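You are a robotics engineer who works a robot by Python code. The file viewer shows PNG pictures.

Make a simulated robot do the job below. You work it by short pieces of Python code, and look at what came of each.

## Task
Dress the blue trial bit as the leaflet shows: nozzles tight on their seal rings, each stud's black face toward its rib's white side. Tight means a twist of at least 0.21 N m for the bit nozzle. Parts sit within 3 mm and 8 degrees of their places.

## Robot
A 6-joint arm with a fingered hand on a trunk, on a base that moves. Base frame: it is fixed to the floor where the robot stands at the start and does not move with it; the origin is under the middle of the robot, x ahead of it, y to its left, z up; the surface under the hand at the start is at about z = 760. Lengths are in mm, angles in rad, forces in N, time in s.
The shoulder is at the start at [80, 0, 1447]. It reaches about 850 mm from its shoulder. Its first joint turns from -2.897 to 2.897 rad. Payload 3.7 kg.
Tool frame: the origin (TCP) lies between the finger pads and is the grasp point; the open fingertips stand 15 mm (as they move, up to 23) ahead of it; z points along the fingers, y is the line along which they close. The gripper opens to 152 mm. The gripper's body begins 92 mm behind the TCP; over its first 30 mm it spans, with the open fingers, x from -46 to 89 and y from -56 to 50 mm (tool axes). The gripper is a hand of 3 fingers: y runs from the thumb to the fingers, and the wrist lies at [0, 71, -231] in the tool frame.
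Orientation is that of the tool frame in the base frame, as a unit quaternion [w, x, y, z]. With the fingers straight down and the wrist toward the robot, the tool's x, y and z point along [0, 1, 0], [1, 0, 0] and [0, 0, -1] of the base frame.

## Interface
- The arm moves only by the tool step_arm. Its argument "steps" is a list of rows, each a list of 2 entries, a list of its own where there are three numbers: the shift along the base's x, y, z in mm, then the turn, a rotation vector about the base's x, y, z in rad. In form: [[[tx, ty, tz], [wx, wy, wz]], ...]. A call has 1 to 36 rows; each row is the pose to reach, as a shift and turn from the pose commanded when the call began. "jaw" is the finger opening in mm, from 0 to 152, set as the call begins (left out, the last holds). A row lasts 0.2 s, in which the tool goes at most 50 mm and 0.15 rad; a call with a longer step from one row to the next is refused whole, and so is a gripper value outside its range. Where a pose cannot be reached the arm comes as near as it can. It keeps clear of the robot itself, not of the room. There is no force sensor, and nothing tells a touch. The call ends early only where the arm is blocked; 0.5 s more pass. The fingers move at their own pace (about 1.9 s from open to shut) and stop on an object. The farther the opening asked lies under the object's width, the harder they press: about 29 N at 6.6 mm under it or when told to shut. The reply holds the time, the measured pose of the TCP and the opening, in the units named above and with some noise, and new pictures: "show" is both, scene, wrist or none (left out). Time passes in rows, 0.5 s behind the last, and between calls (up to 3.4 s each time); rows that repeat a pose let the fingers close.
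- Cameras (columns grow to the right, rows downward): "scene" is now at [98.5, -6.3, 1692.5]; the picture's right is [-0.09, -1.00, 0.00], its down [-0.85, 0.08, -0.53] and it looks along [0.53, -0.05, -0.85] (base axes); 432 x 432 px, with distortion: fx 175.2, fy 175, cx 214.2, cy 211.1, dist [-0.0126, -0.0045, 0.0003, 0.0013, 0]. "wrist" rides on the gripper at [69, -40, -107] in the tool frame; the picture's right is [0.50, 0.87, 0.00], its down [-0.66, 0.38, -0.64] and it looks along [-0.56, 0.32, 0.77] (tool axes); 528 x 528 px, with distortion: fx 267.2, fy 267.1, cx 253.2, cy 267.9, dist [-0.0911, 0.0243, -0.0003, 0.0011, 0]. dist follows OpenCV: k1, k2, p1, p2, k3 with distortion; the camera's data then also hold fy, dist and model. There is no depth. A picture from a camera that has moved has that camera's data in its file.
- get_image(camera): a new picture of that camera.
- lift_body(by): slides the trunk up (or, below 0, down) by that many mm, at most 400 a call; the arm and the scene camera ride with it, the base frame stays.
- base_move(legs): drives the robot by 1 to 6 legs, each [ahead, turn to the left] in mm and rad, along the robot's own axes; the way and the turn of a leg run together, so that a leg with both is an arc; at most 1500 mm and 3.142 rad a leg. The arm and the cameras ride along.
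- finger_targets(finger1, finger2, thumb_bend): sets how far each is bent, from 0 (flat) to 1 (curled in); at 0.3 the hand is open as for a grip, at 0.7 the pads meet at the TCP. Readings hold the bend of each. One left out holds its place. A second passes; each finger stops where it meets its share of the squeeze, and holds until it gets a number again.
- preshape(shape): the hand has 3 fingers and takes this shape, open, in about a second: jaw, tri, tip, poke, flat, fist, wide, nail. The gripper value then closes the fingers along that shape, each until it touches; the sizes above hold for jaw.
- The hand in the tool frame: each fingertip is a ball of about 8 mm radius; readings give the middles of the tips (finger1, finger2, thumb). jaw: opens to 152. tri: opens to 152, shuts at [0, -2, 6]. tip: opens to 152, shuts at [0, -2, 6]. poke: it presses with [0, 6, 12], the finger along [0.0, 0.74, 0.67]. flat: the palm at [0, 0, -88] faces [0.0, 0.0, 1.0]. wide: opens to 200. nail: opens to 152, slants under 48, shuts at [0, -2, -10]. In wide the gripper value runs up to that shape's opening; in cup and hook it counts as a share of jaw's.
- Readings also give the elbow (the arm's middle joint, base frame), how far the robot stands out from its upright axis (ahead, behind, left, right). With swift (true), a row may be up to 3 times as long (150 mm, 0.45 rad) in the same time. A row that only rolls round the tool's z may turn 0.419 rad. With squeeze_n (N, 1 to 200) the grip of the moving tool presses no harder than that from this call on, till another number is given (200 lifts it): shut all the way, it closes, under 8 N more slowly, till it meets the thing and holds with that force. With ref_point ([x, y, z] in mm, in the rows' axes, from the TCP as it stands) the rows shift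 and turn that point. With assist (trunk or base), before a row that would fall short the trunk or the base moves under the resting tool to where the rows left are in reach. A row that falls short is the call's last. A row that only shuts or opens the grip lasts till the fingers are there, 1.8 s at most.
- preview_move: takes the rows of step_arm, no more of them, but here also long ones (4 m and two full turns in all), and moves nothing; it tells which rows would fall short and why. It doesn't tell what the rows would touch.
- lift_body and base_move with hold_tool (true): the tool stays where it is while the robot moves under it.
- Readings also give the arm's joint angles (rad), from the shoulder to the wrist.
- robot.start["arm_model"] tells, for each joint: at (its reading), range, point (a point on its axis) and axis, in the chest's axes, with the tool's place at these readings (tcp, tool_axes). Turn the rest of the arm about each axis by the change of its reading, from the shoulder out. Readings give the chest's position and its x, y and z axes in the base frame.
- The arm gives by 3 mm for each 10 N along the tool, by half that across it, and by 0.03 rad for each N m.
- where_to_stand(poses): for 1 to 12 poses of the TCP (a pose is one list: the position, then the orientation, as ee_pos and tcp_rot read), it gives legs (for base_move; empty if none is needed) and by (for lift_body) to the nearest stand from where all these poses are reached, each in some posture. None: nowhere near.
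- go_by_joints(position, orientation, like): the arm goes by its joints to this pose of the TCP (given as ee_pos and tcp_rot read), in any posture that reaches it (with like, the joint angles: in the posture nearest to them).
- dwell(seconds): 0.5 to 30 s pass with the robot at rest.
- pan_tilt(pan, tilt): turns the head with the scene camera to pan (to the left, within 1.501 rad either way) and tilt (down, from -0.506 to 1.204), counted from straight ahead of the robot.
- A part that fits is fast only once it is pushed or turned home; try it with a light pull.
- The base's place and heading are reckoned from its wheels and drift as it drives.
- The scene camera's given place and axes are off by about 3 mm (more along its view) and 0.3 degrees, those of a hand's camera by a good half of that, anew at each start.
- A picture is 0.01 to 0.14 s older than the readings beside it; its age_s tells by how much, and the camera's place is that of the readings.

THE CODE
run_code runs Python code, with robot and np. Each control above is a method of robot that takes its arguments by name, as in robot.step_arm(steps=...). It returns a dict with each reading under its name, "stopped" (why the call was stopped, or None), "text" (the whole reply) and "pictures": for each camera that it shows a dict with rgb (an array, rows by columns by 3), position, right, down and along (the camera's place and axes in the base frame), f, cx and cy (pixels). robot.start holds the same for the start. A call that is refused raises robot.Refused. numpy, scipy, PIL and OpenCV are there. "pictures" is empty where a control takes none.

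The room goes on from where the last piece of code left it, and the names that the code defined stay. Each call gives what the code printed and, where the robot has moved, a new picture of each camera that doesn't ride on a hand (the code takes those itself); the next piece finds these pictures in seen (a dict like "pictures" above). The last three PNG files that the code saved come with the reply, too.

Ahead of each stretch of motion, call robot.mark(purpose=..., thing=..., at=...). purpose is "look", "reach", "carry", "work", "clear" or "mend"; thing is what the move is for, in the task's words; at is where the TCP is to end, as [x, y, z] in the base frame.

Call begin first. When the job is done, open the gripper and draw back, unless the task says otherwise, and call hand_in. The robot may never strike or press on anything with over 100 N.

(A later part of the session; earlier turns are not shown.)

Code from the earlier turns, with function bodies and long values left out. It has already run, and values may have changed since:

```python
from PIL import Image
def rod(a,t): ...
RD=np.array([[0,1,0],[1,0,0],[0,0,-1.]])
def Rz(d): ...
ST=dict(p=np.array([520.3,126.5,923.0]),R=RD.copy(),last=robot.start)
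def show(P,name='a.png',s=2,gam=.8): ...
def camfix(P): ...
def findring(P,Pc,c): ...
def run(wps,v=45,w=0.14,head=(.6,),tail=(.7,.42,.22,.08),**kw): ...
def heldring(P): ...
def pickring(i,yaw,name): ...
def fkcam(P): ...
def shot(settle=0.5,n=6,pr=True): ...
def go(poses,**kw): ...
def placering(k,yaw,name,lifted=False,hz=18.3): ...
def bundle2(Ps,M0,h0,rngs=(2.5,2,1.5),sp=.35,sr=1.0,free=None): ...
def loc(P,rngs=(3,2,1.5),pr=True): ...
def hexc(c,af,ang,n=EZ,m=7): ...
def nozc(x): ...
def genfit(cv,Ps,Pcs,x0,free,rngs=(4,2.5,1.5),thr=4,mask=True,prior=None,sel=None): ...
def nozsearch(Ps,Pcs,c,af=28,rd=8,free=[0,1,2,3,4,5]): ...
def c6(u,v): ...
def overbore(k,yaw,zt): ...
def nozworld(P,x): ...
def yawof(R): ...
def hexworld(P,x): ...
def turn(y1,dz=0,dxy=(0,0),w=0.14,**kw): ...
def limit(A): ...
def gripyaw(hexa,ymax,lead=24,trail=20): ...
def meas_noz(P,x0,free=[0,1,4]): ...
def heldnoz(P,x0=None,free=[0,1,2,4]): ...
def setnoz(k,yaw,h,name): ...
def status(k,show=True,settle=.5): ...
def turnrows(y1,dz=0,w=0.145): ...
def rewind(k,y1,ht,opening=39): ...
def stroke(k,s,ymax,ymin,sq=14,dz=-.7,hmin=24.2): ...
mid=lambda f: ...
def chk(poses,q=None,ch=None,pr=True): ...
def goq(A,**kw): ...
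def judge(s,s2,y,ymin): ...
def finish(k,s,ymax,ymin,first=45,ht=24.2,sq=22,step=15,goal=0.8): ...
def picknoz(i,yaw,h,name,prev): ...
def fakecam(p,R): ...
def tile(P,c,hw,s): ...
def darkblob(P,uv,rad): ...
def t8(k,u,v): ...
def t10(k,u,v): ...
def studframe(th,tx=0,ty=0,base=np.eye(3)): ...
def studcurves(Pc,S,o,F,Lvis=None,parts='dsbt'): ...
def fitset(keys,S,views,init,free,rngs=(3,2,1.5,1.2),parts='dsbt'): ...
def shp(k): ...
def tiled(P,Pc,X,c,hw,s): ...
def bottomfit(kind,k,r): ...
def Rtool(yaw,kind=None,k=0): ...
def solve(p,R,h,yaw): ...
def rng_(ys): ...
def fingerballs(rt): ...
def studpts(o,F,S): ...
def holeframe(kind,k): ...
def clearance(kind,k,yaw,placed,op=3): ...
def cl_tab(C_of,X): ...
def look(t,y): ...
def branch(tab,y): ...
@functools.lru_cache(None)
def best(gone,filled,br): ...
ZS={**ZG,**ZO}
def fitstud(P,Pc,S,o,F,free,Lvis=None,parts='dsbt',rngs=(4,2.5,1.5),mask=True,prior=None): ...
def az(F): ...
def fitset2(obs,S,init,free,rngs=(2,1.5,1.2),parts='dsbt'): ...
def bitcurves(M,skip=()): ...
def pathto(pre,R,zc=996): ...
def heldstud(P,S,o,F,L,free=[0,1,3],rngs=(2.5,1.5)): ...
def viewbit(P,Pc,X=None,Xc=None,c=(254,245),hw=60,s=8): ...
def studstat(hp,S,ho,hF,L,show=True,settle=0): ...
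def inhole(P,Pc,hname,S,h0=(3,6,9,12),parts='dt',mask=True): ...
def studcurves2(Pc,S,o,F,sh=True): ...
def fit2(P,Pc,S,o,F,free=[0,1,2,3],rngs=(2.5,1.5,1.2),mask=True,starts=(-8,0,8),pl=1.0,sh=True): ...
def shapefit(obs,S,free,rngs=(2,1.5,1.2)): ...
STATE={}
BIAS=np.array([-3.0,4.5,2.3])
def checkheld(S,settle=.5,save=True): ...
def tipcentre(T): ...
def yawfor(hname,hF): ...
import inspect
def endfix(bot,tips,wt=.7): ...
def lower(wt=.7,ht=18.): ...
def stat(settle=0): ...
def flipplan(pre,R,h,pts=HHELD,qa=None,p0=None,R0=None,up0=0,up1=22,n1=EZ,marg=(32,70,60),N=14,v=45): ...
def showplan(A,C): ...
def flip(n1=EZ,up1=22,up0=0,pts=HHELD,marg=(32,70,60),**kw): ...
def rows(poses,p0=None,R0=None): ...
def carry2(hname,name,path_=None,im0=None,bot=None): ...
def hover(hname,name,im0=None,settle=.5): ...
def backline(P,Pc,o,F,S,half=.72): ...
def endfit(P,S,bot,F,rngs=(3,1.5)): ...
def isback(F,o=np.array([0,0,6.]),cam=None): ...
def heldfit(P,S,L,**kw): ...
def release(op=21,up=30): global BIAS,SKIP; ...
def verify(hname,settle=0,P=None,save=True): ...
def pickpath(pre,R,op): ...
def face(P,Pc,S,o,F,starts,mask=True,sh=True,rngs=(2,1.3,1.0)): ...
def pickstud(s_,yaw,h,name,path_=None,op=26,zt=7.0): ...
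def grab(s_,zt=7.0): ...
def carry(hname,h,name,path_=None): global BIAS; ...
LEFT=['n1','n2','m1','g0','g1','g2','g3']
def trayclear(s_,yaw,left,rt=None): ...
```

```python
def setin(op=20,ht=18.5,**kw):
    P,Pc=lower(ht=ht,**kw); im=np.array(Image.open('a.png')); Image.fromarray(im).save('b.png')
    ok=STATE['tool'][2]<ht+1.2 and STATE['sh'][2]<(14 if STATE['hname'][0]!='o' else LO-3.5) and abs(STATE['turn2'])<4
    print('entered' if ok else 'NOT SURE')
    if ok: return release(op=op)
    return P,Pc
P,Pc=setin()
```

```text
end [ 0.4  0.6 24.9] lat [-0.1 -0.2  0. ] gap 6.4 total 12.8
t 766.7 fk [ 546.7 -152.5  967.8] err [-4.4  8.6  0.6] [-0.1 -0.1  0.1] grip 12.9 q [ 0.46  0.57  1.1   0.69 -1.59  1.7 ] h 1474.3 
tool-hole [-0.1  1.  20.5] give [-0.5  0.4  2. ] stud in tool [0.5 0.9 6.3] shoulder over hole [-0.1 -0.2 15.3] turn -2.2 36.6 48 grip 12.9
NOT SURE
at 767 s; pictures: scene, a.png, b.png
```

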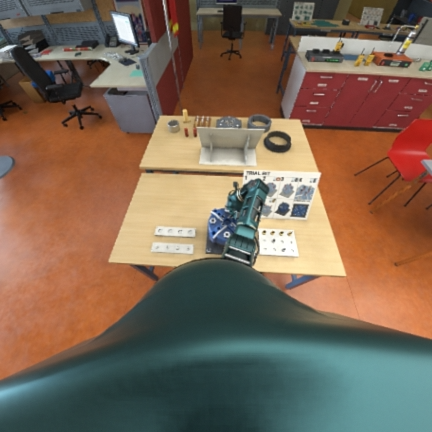

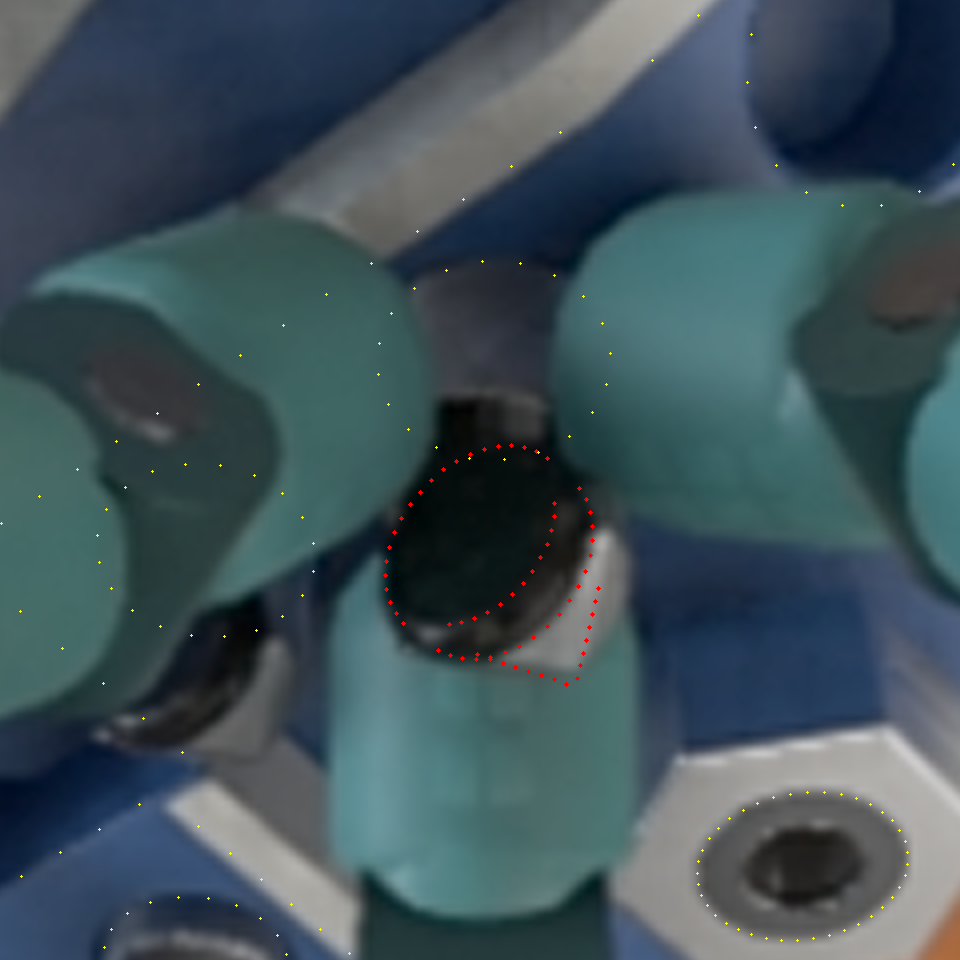

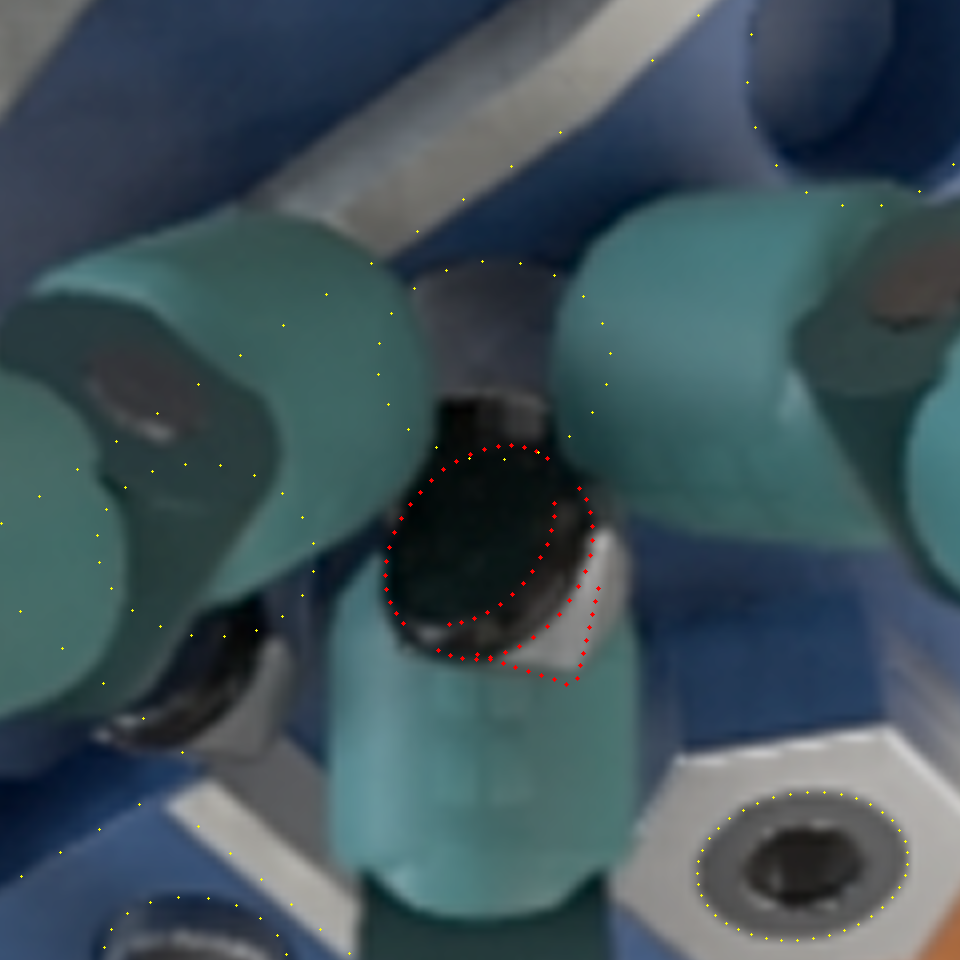

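```python
P,Pc=stat(.5); print(P['tips'].tolist(), STATE['P']['tips'].tolist())
Image.fromarray(np.hstack([tile(STATE['P'],(254,245),45,8),tile(P,(254,245),45,8)])).save('a.png')
```

```text
tool-hole [-0.2  1.1 20.5] give [-0.6  0.5  2. ] stud in tool [0.5 0.9 6.3] shoulder over hole [-0.1 -0.2 15.4] turn -1.9 36.6 49 grip 13.1
[[12.4, 7.1, 6.2], [-10.8, 6.3, 5.5], [-0.1, -13.9, 5.2]] [[12.9, 7.5, 6.5], [-12.7, 7.0, 6.2], [-0.1, -13.9, 5.2]]
at 767 s; pictures: scene, a.png
```

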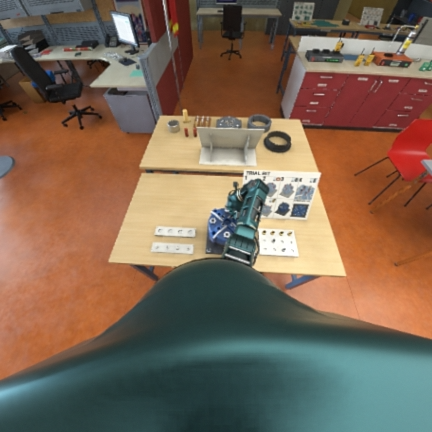

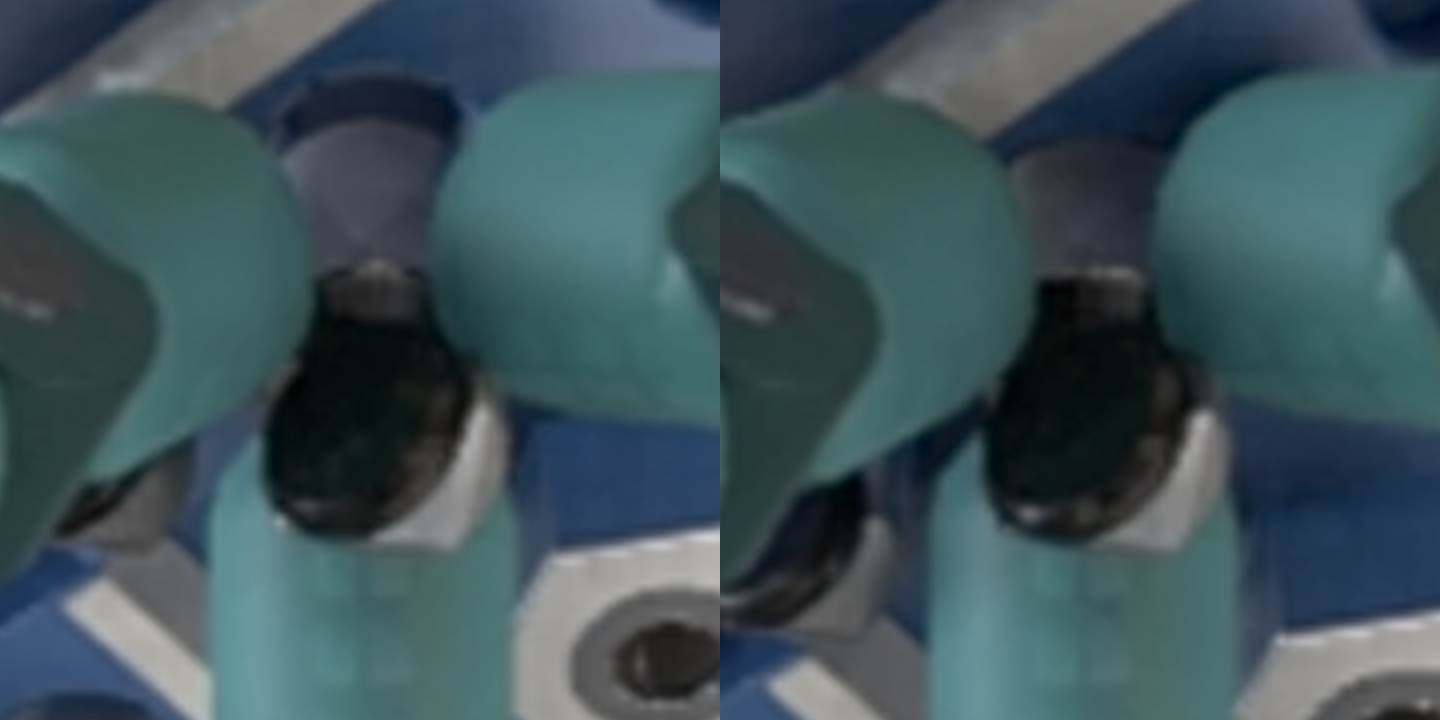

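```python
def ease(dz=2.5,r=1.2):
    hname=STATE['hname']; hp,HF_=holeframe(hname[0],int(hname[1])); p=ST['p'].copy(); R=ST['R']
    go([(p+HF_@np.array([r*np.cos(a)*k,r*np.sin(a)*k,-dz*f]),R) for a,f,k in zip(np.radians([-90,0,90,180,0]),(.2,.4,.6,.8,1),(1,1,1,1,0))])
    return stat()
robot.mark(purpose='work',thing='grey stud 6',at=(holeframe('m',3)[0]+[0,0,18]).round().tolist())
P,Pc=ease(2.)
```

```text
t 768.7 fk [ 546.5 -152.9  964.9] err [-4.5  8.1 -0.3] [-0.2  0.1  0.1] grip 13.3 q [ 0.46  0.58  1.08  0.69 -1.58  1.7 ] h 1474.3 
tool-hole [ 0.   0.8 18.4] give [-0.4  0.1  1.9] stud in tool [0.6 0.9 6.3] shoulder over hole [-0.3 -0.4 12.7] turn -2.3 36.6 49 grip 13.3
at 769 s; pictures: scene, a.png
```

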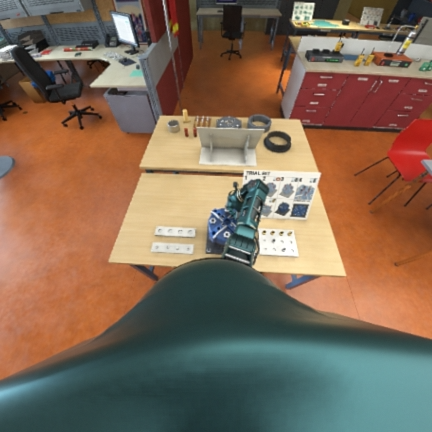

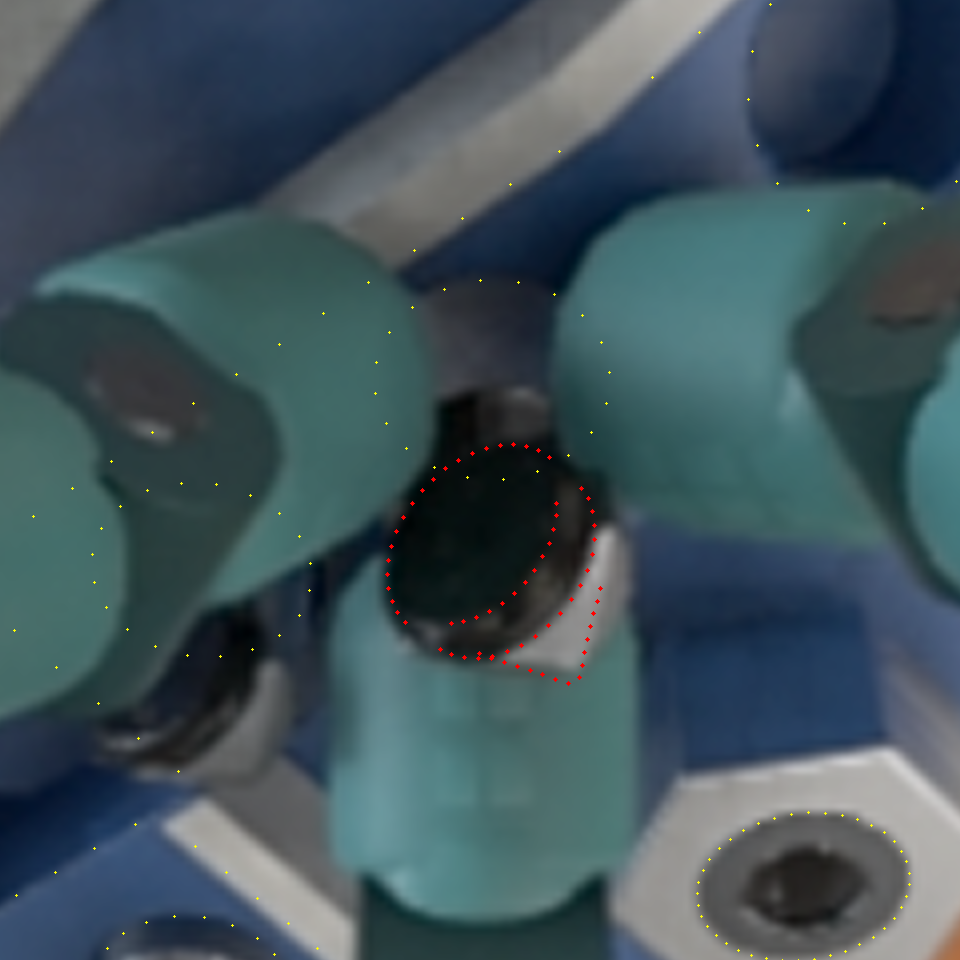

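```python
P,Pc=release(op=20.5)
```

```text
t 769.7 fk [ 547.2 -153.2  965.3] err [-3.9  7.8  0.2] [-0.2  0.   0.2] grip 18.9 q [ 0.46  0.58  1.08  0.69 -1.58  1.7 ] h 1474.3 
t 770.9 fk [ 545.8 -151.7  994.3] err [-5.2  9.3 -0.8] [-0.1  0.1  0.1] grip 19.3 q [ 0.46  0.57  1.2   0.7  -1.67  1.77] h 1474.3 
loc [ 0.64 -0.41  0.53 -1.4  -0.22  0.6 ] med 0.2 inl 230 / 275
m3 shoulder in hole axes [ 0.  -0.7  4.6] turn 1.0 score 54.9 76 [1.  0.7 1.  0.7 1. ]
at 771 s; pictures: scene, a.png
```

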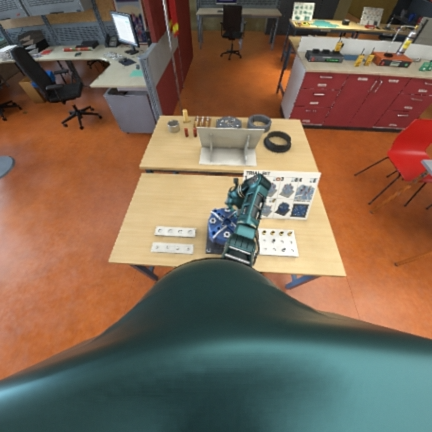

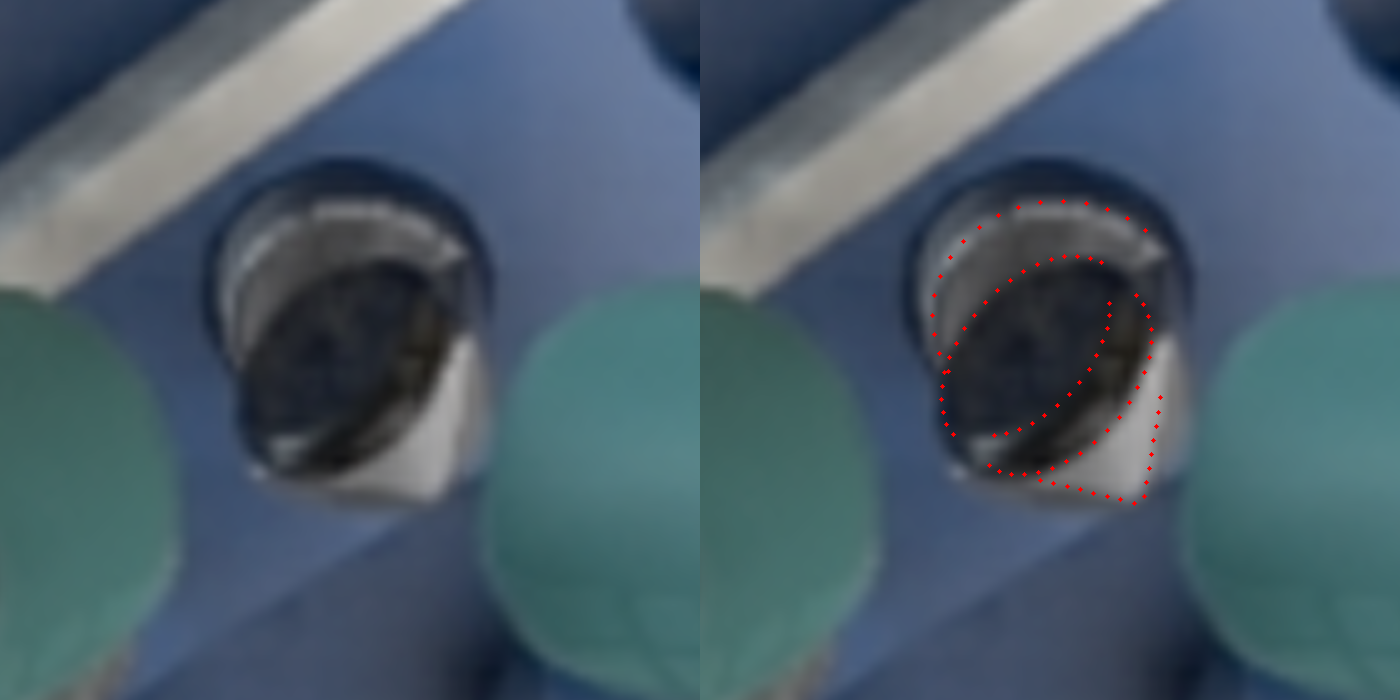

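```python
pickstud('m1',225,1280,'grey stud 7')
```

```text
ik 0.0 0.26 clear [ 24.  25.  36.  65. 101. 127. 142. 149. 152.] 166.0
t 773.1 fk [ 451.3 -376.1 1015.9] err [-3.9  8.5 -1.9] [-0.2  0.1 -0.1] grip 25.0 q [ 0.92  0.8   0.86  0.7  -1.72  1.52] h 1474.3 
t 776.1 lift: chest 1474.3 -> 1281.4 pos [451.7, -375.4, 822.9] err [-3.5  9.3 -0.7] None
stud [ 450.5 -375.5  784.8] face 137.0 (tray fit 135.5) 60 back move [ -0.7   1.4 -30. ]
t 777.9 fk [ 450.9 -375.1  791.8] err [-3.6  8.2 -1.8] [-0.3 -0.   0. ] grip 25.5 q [ 0.92  0.81  0.71  0.69 -1.61  1.43] h 1281.4 
left [0.1 0.1 0. ] face 134.7 60 tips [[19.2, 11.4, 6.1], [-17.8, 9.4, 6.0], [-0.4, -21.1, 5.9]]
t 778.6 fk [ 451.6 -375.2  792.4] err [-2.9  8.1 -1.2] [-0.3 -0.2 -0. ] grip 8.8 q [ 0.92  0.81  0.71  0.69 -1.61  1.43] h 1281.4 
held [-0.7  1.   7.6] face 135.2 60 tips [[13.3, 8.2, 7.5], [-12.8, 8.4, 6.9], [0.1, -14.0, 6.8]] grip 8.8
at 779 s; pictures: scene, a.png
```

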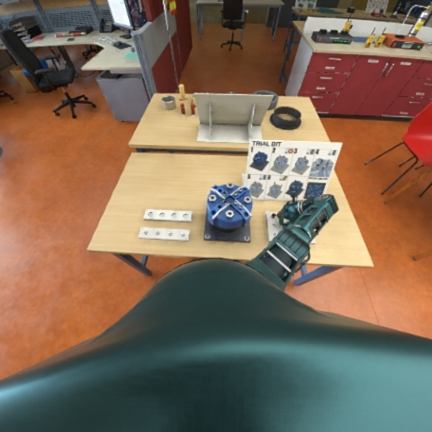

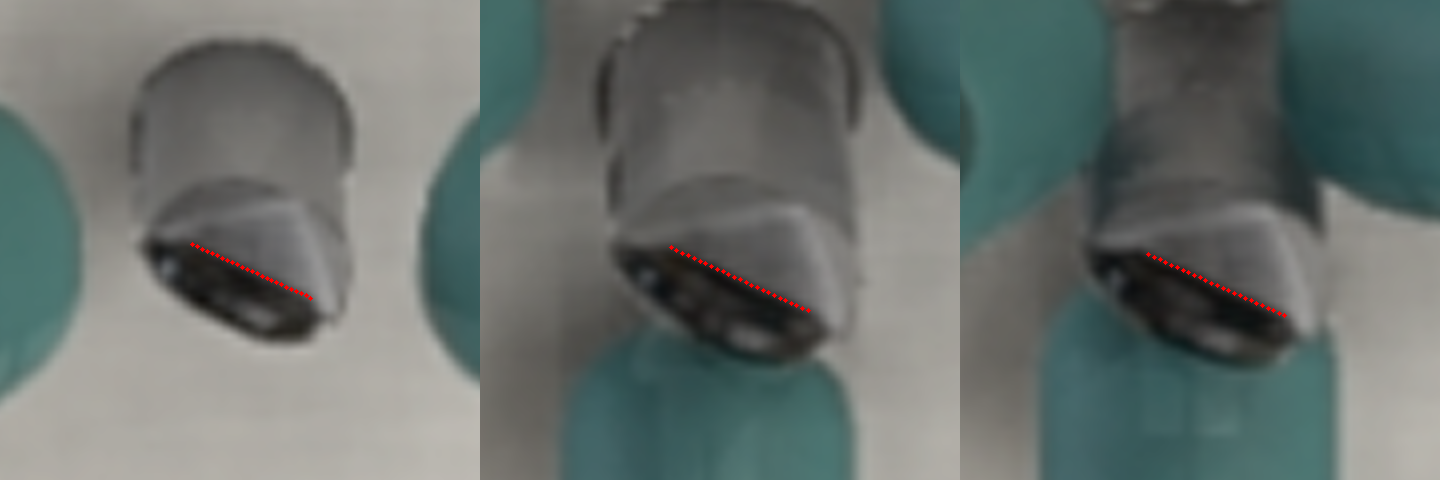

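```python
carry('m0',1475,'grey stud 7',flip(up1=24))
```

```text
t 781.4 lift: chest 1281.4 -> 1473.0 pos [450.4, -372.1, 983.4] err [-4.1 11.2 -3.8] None
  shank end offset (side, toward camera) [ 0.1  -0.63] 0.06 16
  held (back view) [0.1 0.9 7.6] line [ 0.3  0.9 -4.2] 0.05 turned 1.7 end [-0.4  1.  25.4]
place yaw after lift, at grip, from tray [213.9 215.6 215.3]
rows 12 min clear [ 32. 150. 211.] end [36. 39. 33. 20.  5. -4. -7.] max tilt 3
t 784.3 fk [564.7 -69.7 978.6] err [-3.1 10.4 -2.4] [ 0.  -0.1 -0. ] grip 10.9 q [ 0.25  0.44  1.38  0.52 -1.35  2.29] h 1472.2 
loc [ 0.52 -0.13  0.01  0.38  1.69 -1.44] med 0.2 inl 213 / 272
  shank end offset (side, toward camera) [ 0.  -0.2] 0.05 16
  held (back view) [0.1 0.9 7.6] line [ 0.4  0.9 -4.2] 0.05 turned 1.3 end [-0.1  0.9 25.4]
end to hole [-1.7 -1.4 -6.1] in hole axes [-0.2  2.2 -6.1] turn 1.2 vis-cmd [-2.8 10.4 -2.1] tool tilt in hole axes [ 0.  -0.1]
at 785 s; pictures: scene, a.png
```

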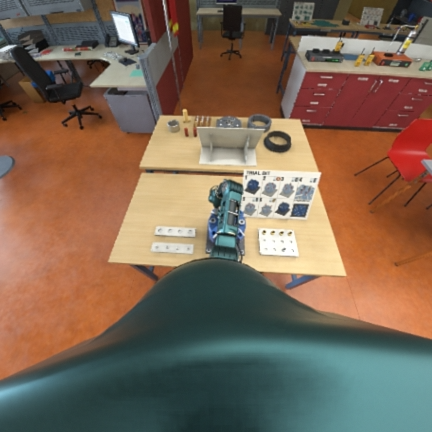

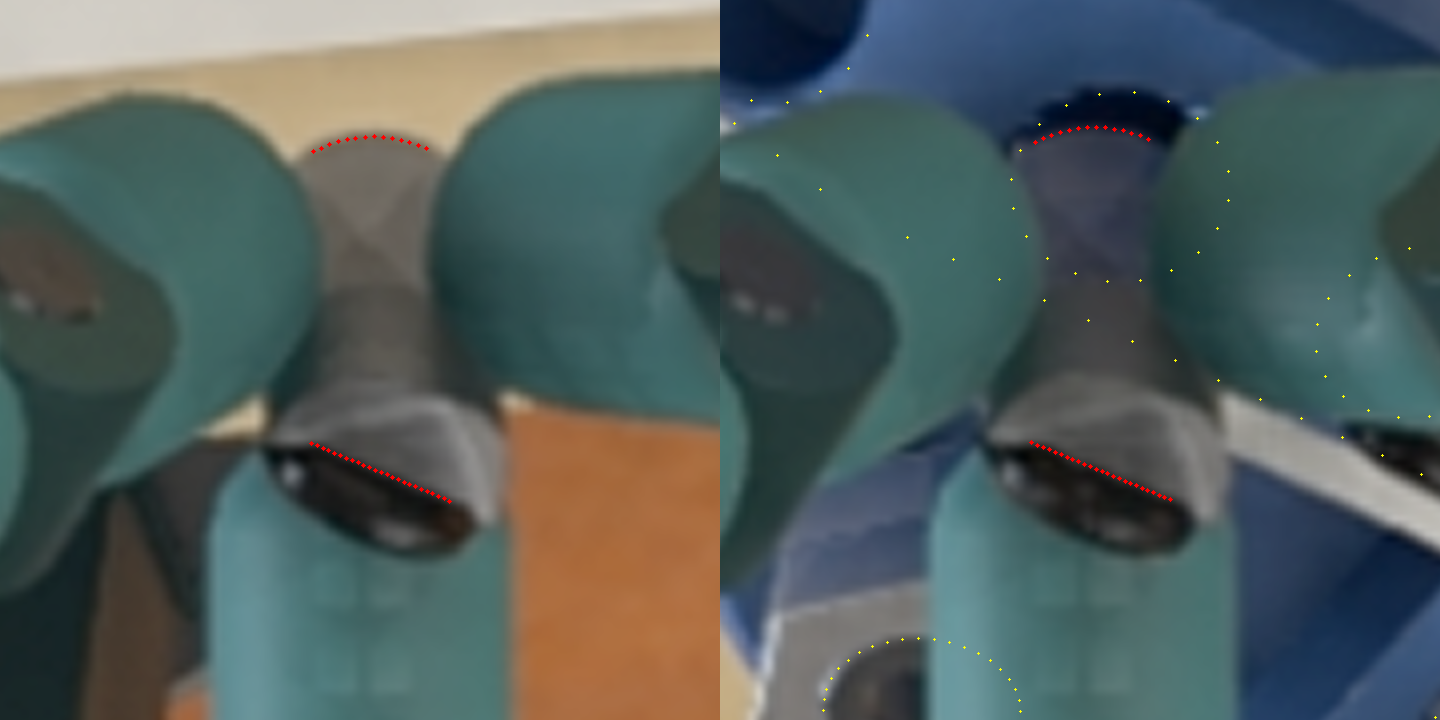

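```python
exec(inspect.getsource(setin).replace("im=np.array(Image.open('a.png')); Image.fromarray(im).save('b.png')","pass").replace("ht+1.2","ht+1.6"))
P,Pc=setin(op=20.5,ht=18.)
```

```text
end [ 0.1  0.8 25.2] lat [-1.8 -1.4  0. ] gap 6.4 total 13.5
t 787.0 fk [561.9 -71.7 965.3] err [-4.1  9.7 -2.1] [ 0.1 -0.2 -0. ] grip 11.0 q [ 0.26  0.43  1.34  0.53 -1.31  2.26] h 1472.2 
tool-hole [-0.1 -0.4 18.5] give [-0.1  0.4  0.5] stud in tool [0.1 0.9 7.6] shoulder over hole [-0.3  0.4 11. ] turn -0.2 0.04999999999999592 [ 0.2  0.9 -4.2] grip 11.0
entered
t 788.1 fk [561.4 -72.1 964.6] err [-4.6  9.4 -2.8] [ 0.1 -0.  -0.1] grip 19.4 q [ 0.26  0.43  1.34  0.53 -1.31  2.26] h 1472.2 
t 789.3 fk [561.9 -72.  993.2] err [-4.1  9.4 -4.2] [ 0.1 -0.1 -0. ] grip 20.1 q [ 0.26  0.44  1.43  0.52 -1.4   2.31] h 1472.2 
loc [ 0.98 -0.28  0.72 -0.27  0.06 -0.56] med 0.19 inl 220 / 269
m0 back view: shoulder height 3.7 turn 2.4 resid 0.15
at 789 s; pictures: scene, a.png
```

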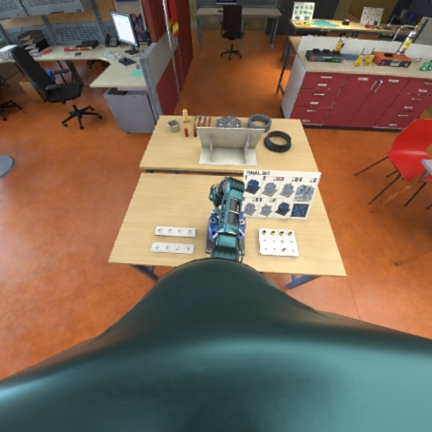

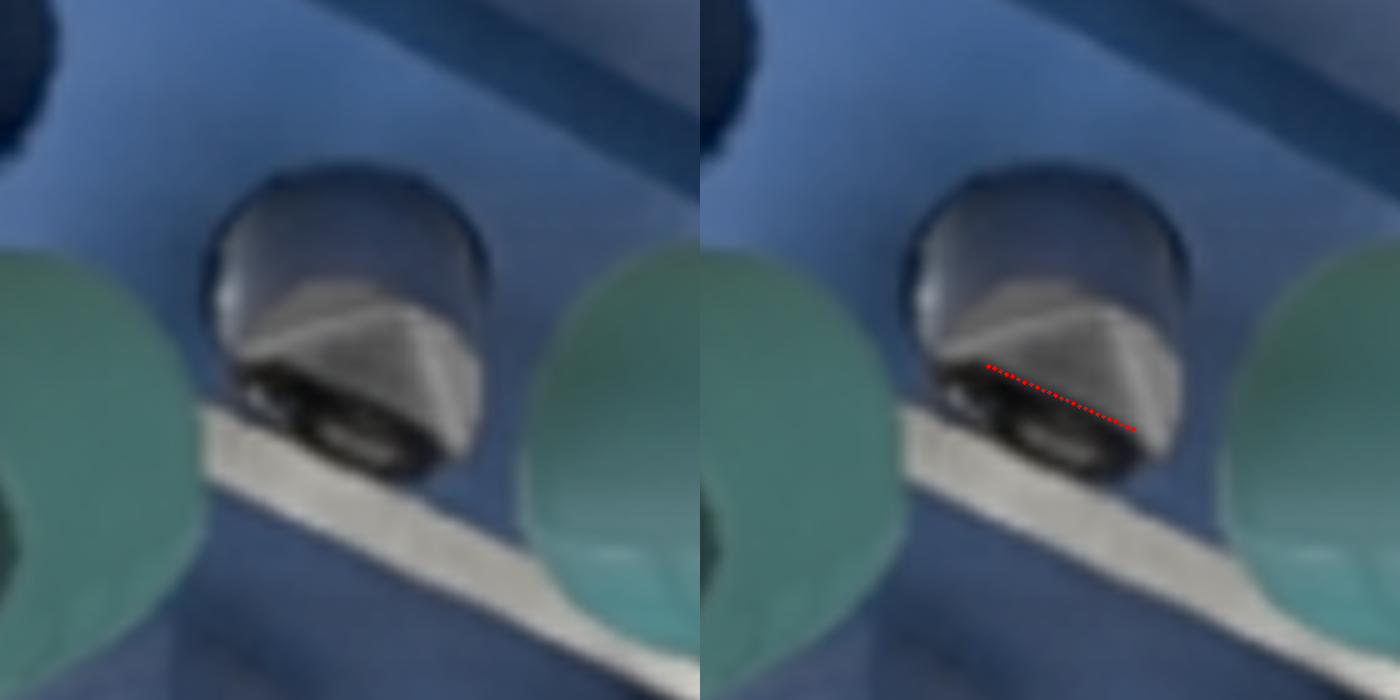

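```python
def resync():
    global BIAS
    ST['p']=ST['p']+BIAS; BIAS=np.zeros(3)
BIAS=np.array([-3.9,9.4,-2.9]); resync()
print([(y,(lambda r:(None if r[0] is None else r[0].round(2)))(solve(holeframe('m',1)[0]+[0,0,18],Rz(y)@RD,1474,y))) for y in(184,187,190)])
print([(h,(lambda r:(None if r[0] is None else r[0].round(2)))(solve(np.r_[ZS['n2'][:2],792],Rz(170)@RD,h,170))) for h in(1300,1330,1360)])
pickstud('n2',170,1320,'grey stud 8')
```

```text
[(184, array([ 0.19,  0.13,  1.79,  0.18, -1.24,  2.88])), (187, array([ 0.2 ,  0.13,  1.79,  0.22, -1.25,  2.82])), (190, array([ 0.21,  0.13,  1.78,  0.26, -1.26,  2.76]))]
[(1300, array([ 1.03,  0.55,  1.14,  0.54, -1.24,  2.23])), (1330, array([ 1.03,  0.55,  1.01,  0.56, -1.13,  2.16])), (1360, array([ 1.03,  0.58,  0.85,  0.61, -1.02,  2.07]))]
ik 0.0 0.51 clear [ 21.  23.  24.  24.  37.  69. 107. 139. 161. 175. 183. 186.] 183.0
t 792.1 fk [ 394.5 -417.5  974.3] err [ 1.6 -0.9 -0.7] [0.  0.  0.1] grip 25.3 q [ 1.03  0.55  1.17  0.53 -1.26  2.25] h 1472.0 
t 794.5 lift: chest 1472.0 -> 1322.1 pos [394.5, -414.9, 821.8] err [ 1.6  1.7 -1. ] None
stud [ 393.4 -416.3  784.8] face 195.5 (tray fit 195.7) 58.9 front move [ -0.2   0.3 -30.4]
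t 796.2 fk [ 395.2 -417.3  792.4] err [ 2.4 -1.   0.1] [ 0. -0. -0.] grip 25.4 q [ 1.02  0.56  1.04  0.56 -1.16  2.18] h 1322.2 
left [-1.2  1.6 -0.6] face 196.9 38.8 tips [[17.9, 9.6, 5.8], [-17.7, 11.4, 5.6], [-0.4, -21.2, 6.1]]
t 796.9 fk [ 394.8 -416.5  792.5] err [ 2.  -0.2  0.1] [0.1 0.  0.1] grip 10.1 q [ 1.02  0.56  1.04  0.56 -1.16  2.18] h 1322.2 
held [0.1 1.  7.7] face 195.5 41.9 tips [[13.6, 7.8, 7.2], [-12.9, 7.1, 6.7], [-0.4, -14.2, 7.3]] grip 10.1
at 797 s; pictures: scene, a.png
```

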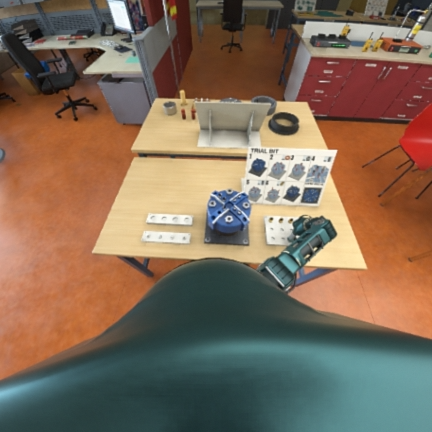

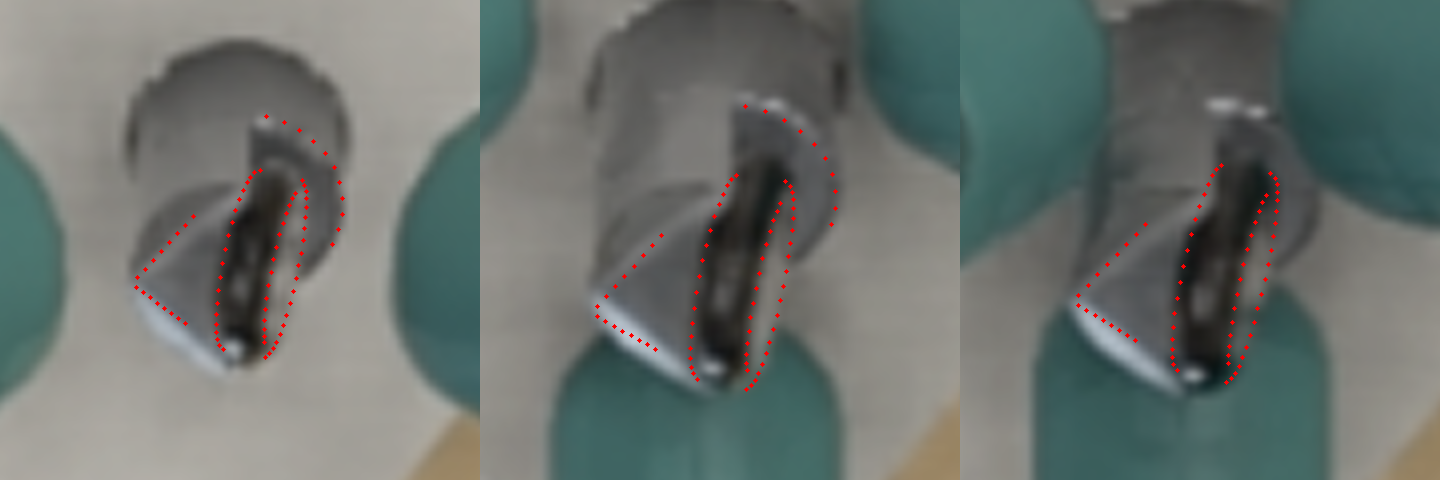

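```python
carry('m1',1475,'grey stud 8',flip(up1=24))
```

```text
t 799.4 lift: chest 1322.2 -> 1474.0 pos [395.2, -415.6, 943.9] err [ 2.5  0.7 -1.2] None
  shank end offset (side, toward camera) [0.11 0.2 ] 0.06 13
  held [0.8 1.  5.9] tips centre [0.5 0.9] end [ 0.9  0.9 23.7] score 39.2 53 [0.4 0.5]
place yaw after lift, at grip, from tray [190.  190.5 190.2]
rows 13 min clear [ 32. 221. 196.] end [38. 39. 31. 19.  4. -5. -9.] max tilt 4
t 802.5 fk [481.4 -58.1 979.9] err [1.  1.  0.6] [0.2 0.2 0.1] grip 11.6 q [ 0.21  0.15  1.82  0.26 -1.32  2.77] h 1474.0 
loc [ 0.52 -0.41  0.61  0.77 -0.35 -2.35] med 0.17 inl 192 / 219
  shank end offset (side, toward camera) [-0.24 -0.14] 0.08 16
  held [2.2 0.1 4. ] tips centre [0.5 0.9] end [ 2.2  0.3 21.8] score 41.4 59 [-5.8  1.5]
end to hole [ -2.2   0.8 -11.5] in hole axes [  1.3  -2.  -11.5] turn 1.5 vis-cmd [1.9 0.8 1.4] tool tilt in hole axes [-0.1 -0.2]
at 803 s; pictures: scene, a.png
```

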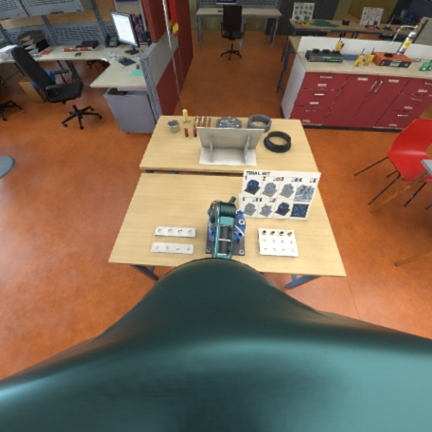

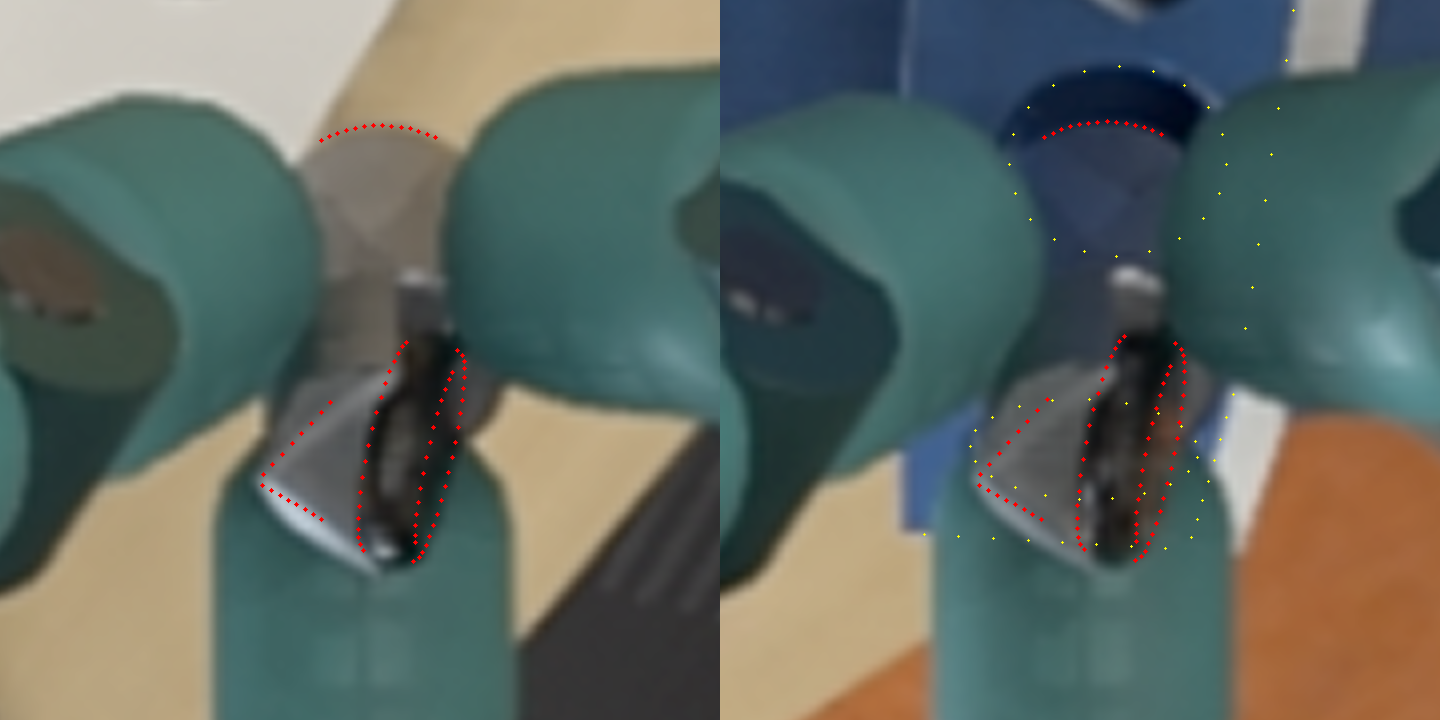

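```python
STATE['bot']=np.array([.8,1.1,24.]); STATE['turn']=.8; STATE['ho']=np.array([.7,1.,6.2])
P,Pc=setin(op=20.5,ht=18.)
```

```text
end [ 0.7  1.2 24.2] lat [-1.1 -0.6  0. ] gap 9.1 total 15.3
t 805.1 fk [481.2 -58.5 964.8] err [2.  1.2 0.9] [ 0.  -0.1  0.1] grip 11.9 q [ 0.21  0.13  1.78  0.26 -1.26  2.76] h 1475.0 
tool-hole [-1.5  0.2 17.2] give [-0.2  0.2 -0.8] stud in tool [0.1 1.6 6.2] shoulder over hole [ 0.   0.  11.6] turn 4.3 39.7 52 grip 11.9
NOT SURE
at 805 s; pictures: scene, a.png
```

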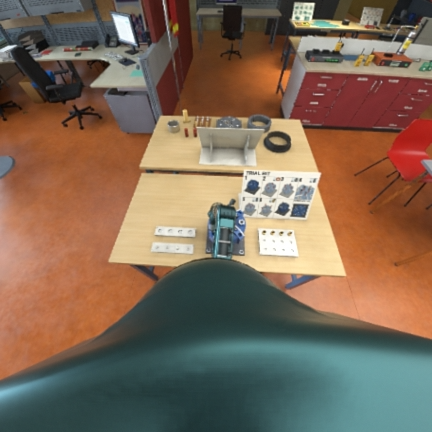

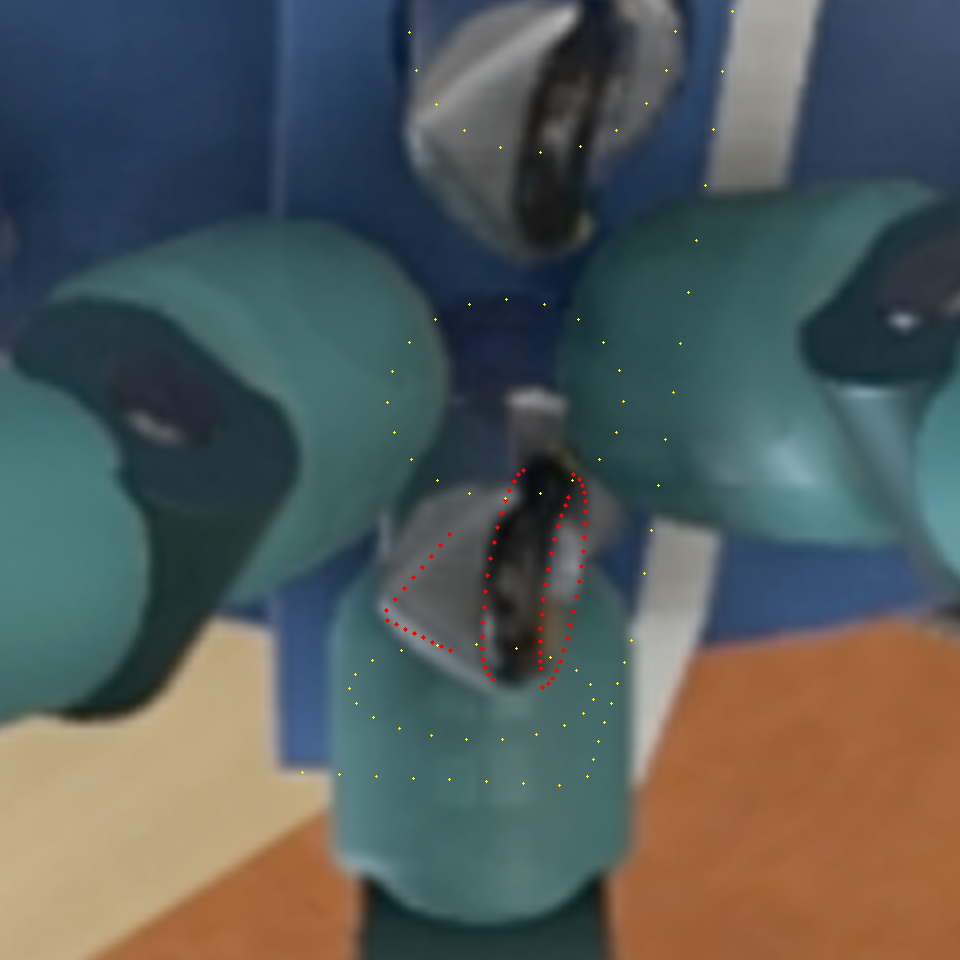

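```python
def trim(deg):
    hname=STATE['hname']; hp,HF_=holeframe(hname[0],int(hname[1]))
    robot.mark(purpose='work',thing=STATE['name'],at=(hp+HF_[:,2]*17).round().tolist())
    go([(ST['p'],rod(HF_[:,2],np.radians(deg))@ST['R'])])
trim(-2.5); P,Pc=release(op=20.5); show(P,'b.png',2)
```

```text
t 805.8 fk [481.3 -59.1 964.5] err [2.  0.5 0.5] [ 0.  -0.1  0. ] grip 12.6 q [ 0.2   0.13  1.78  0.23 -1.25  2.81] h 1474.9 
t 807.1 fk [481.5 -59.2 964.3] err [2.3 0.4 0.3] [ 0.  -0.1 -0. ] grip 21.6 q [ 0.2   0.13  1.78  0.23 -1.24  2.81] h 1474.9 
t 808.3 fk [480.4 -59.5 992.9] err [ 1.1  0.1 -1. ] [ 0.1 -0.1 -0. ] grip 21.1 q [ 0.2   0.15  1.86  0.22 -1.35  2.83] h 1475.0 
loc [ 0.58 -0.78 -1.18  3.54 -0.04 -1.88] med 0.18 inl 205 / 236
m1 shoulder in hole axes [-0.3  0.   4.7] turn -1.0 score 50.5 73 [-1.3 -0.9 -0.8 -0.8 -1. ]
at 808 s; pictures: scene, a.png, b.png
```

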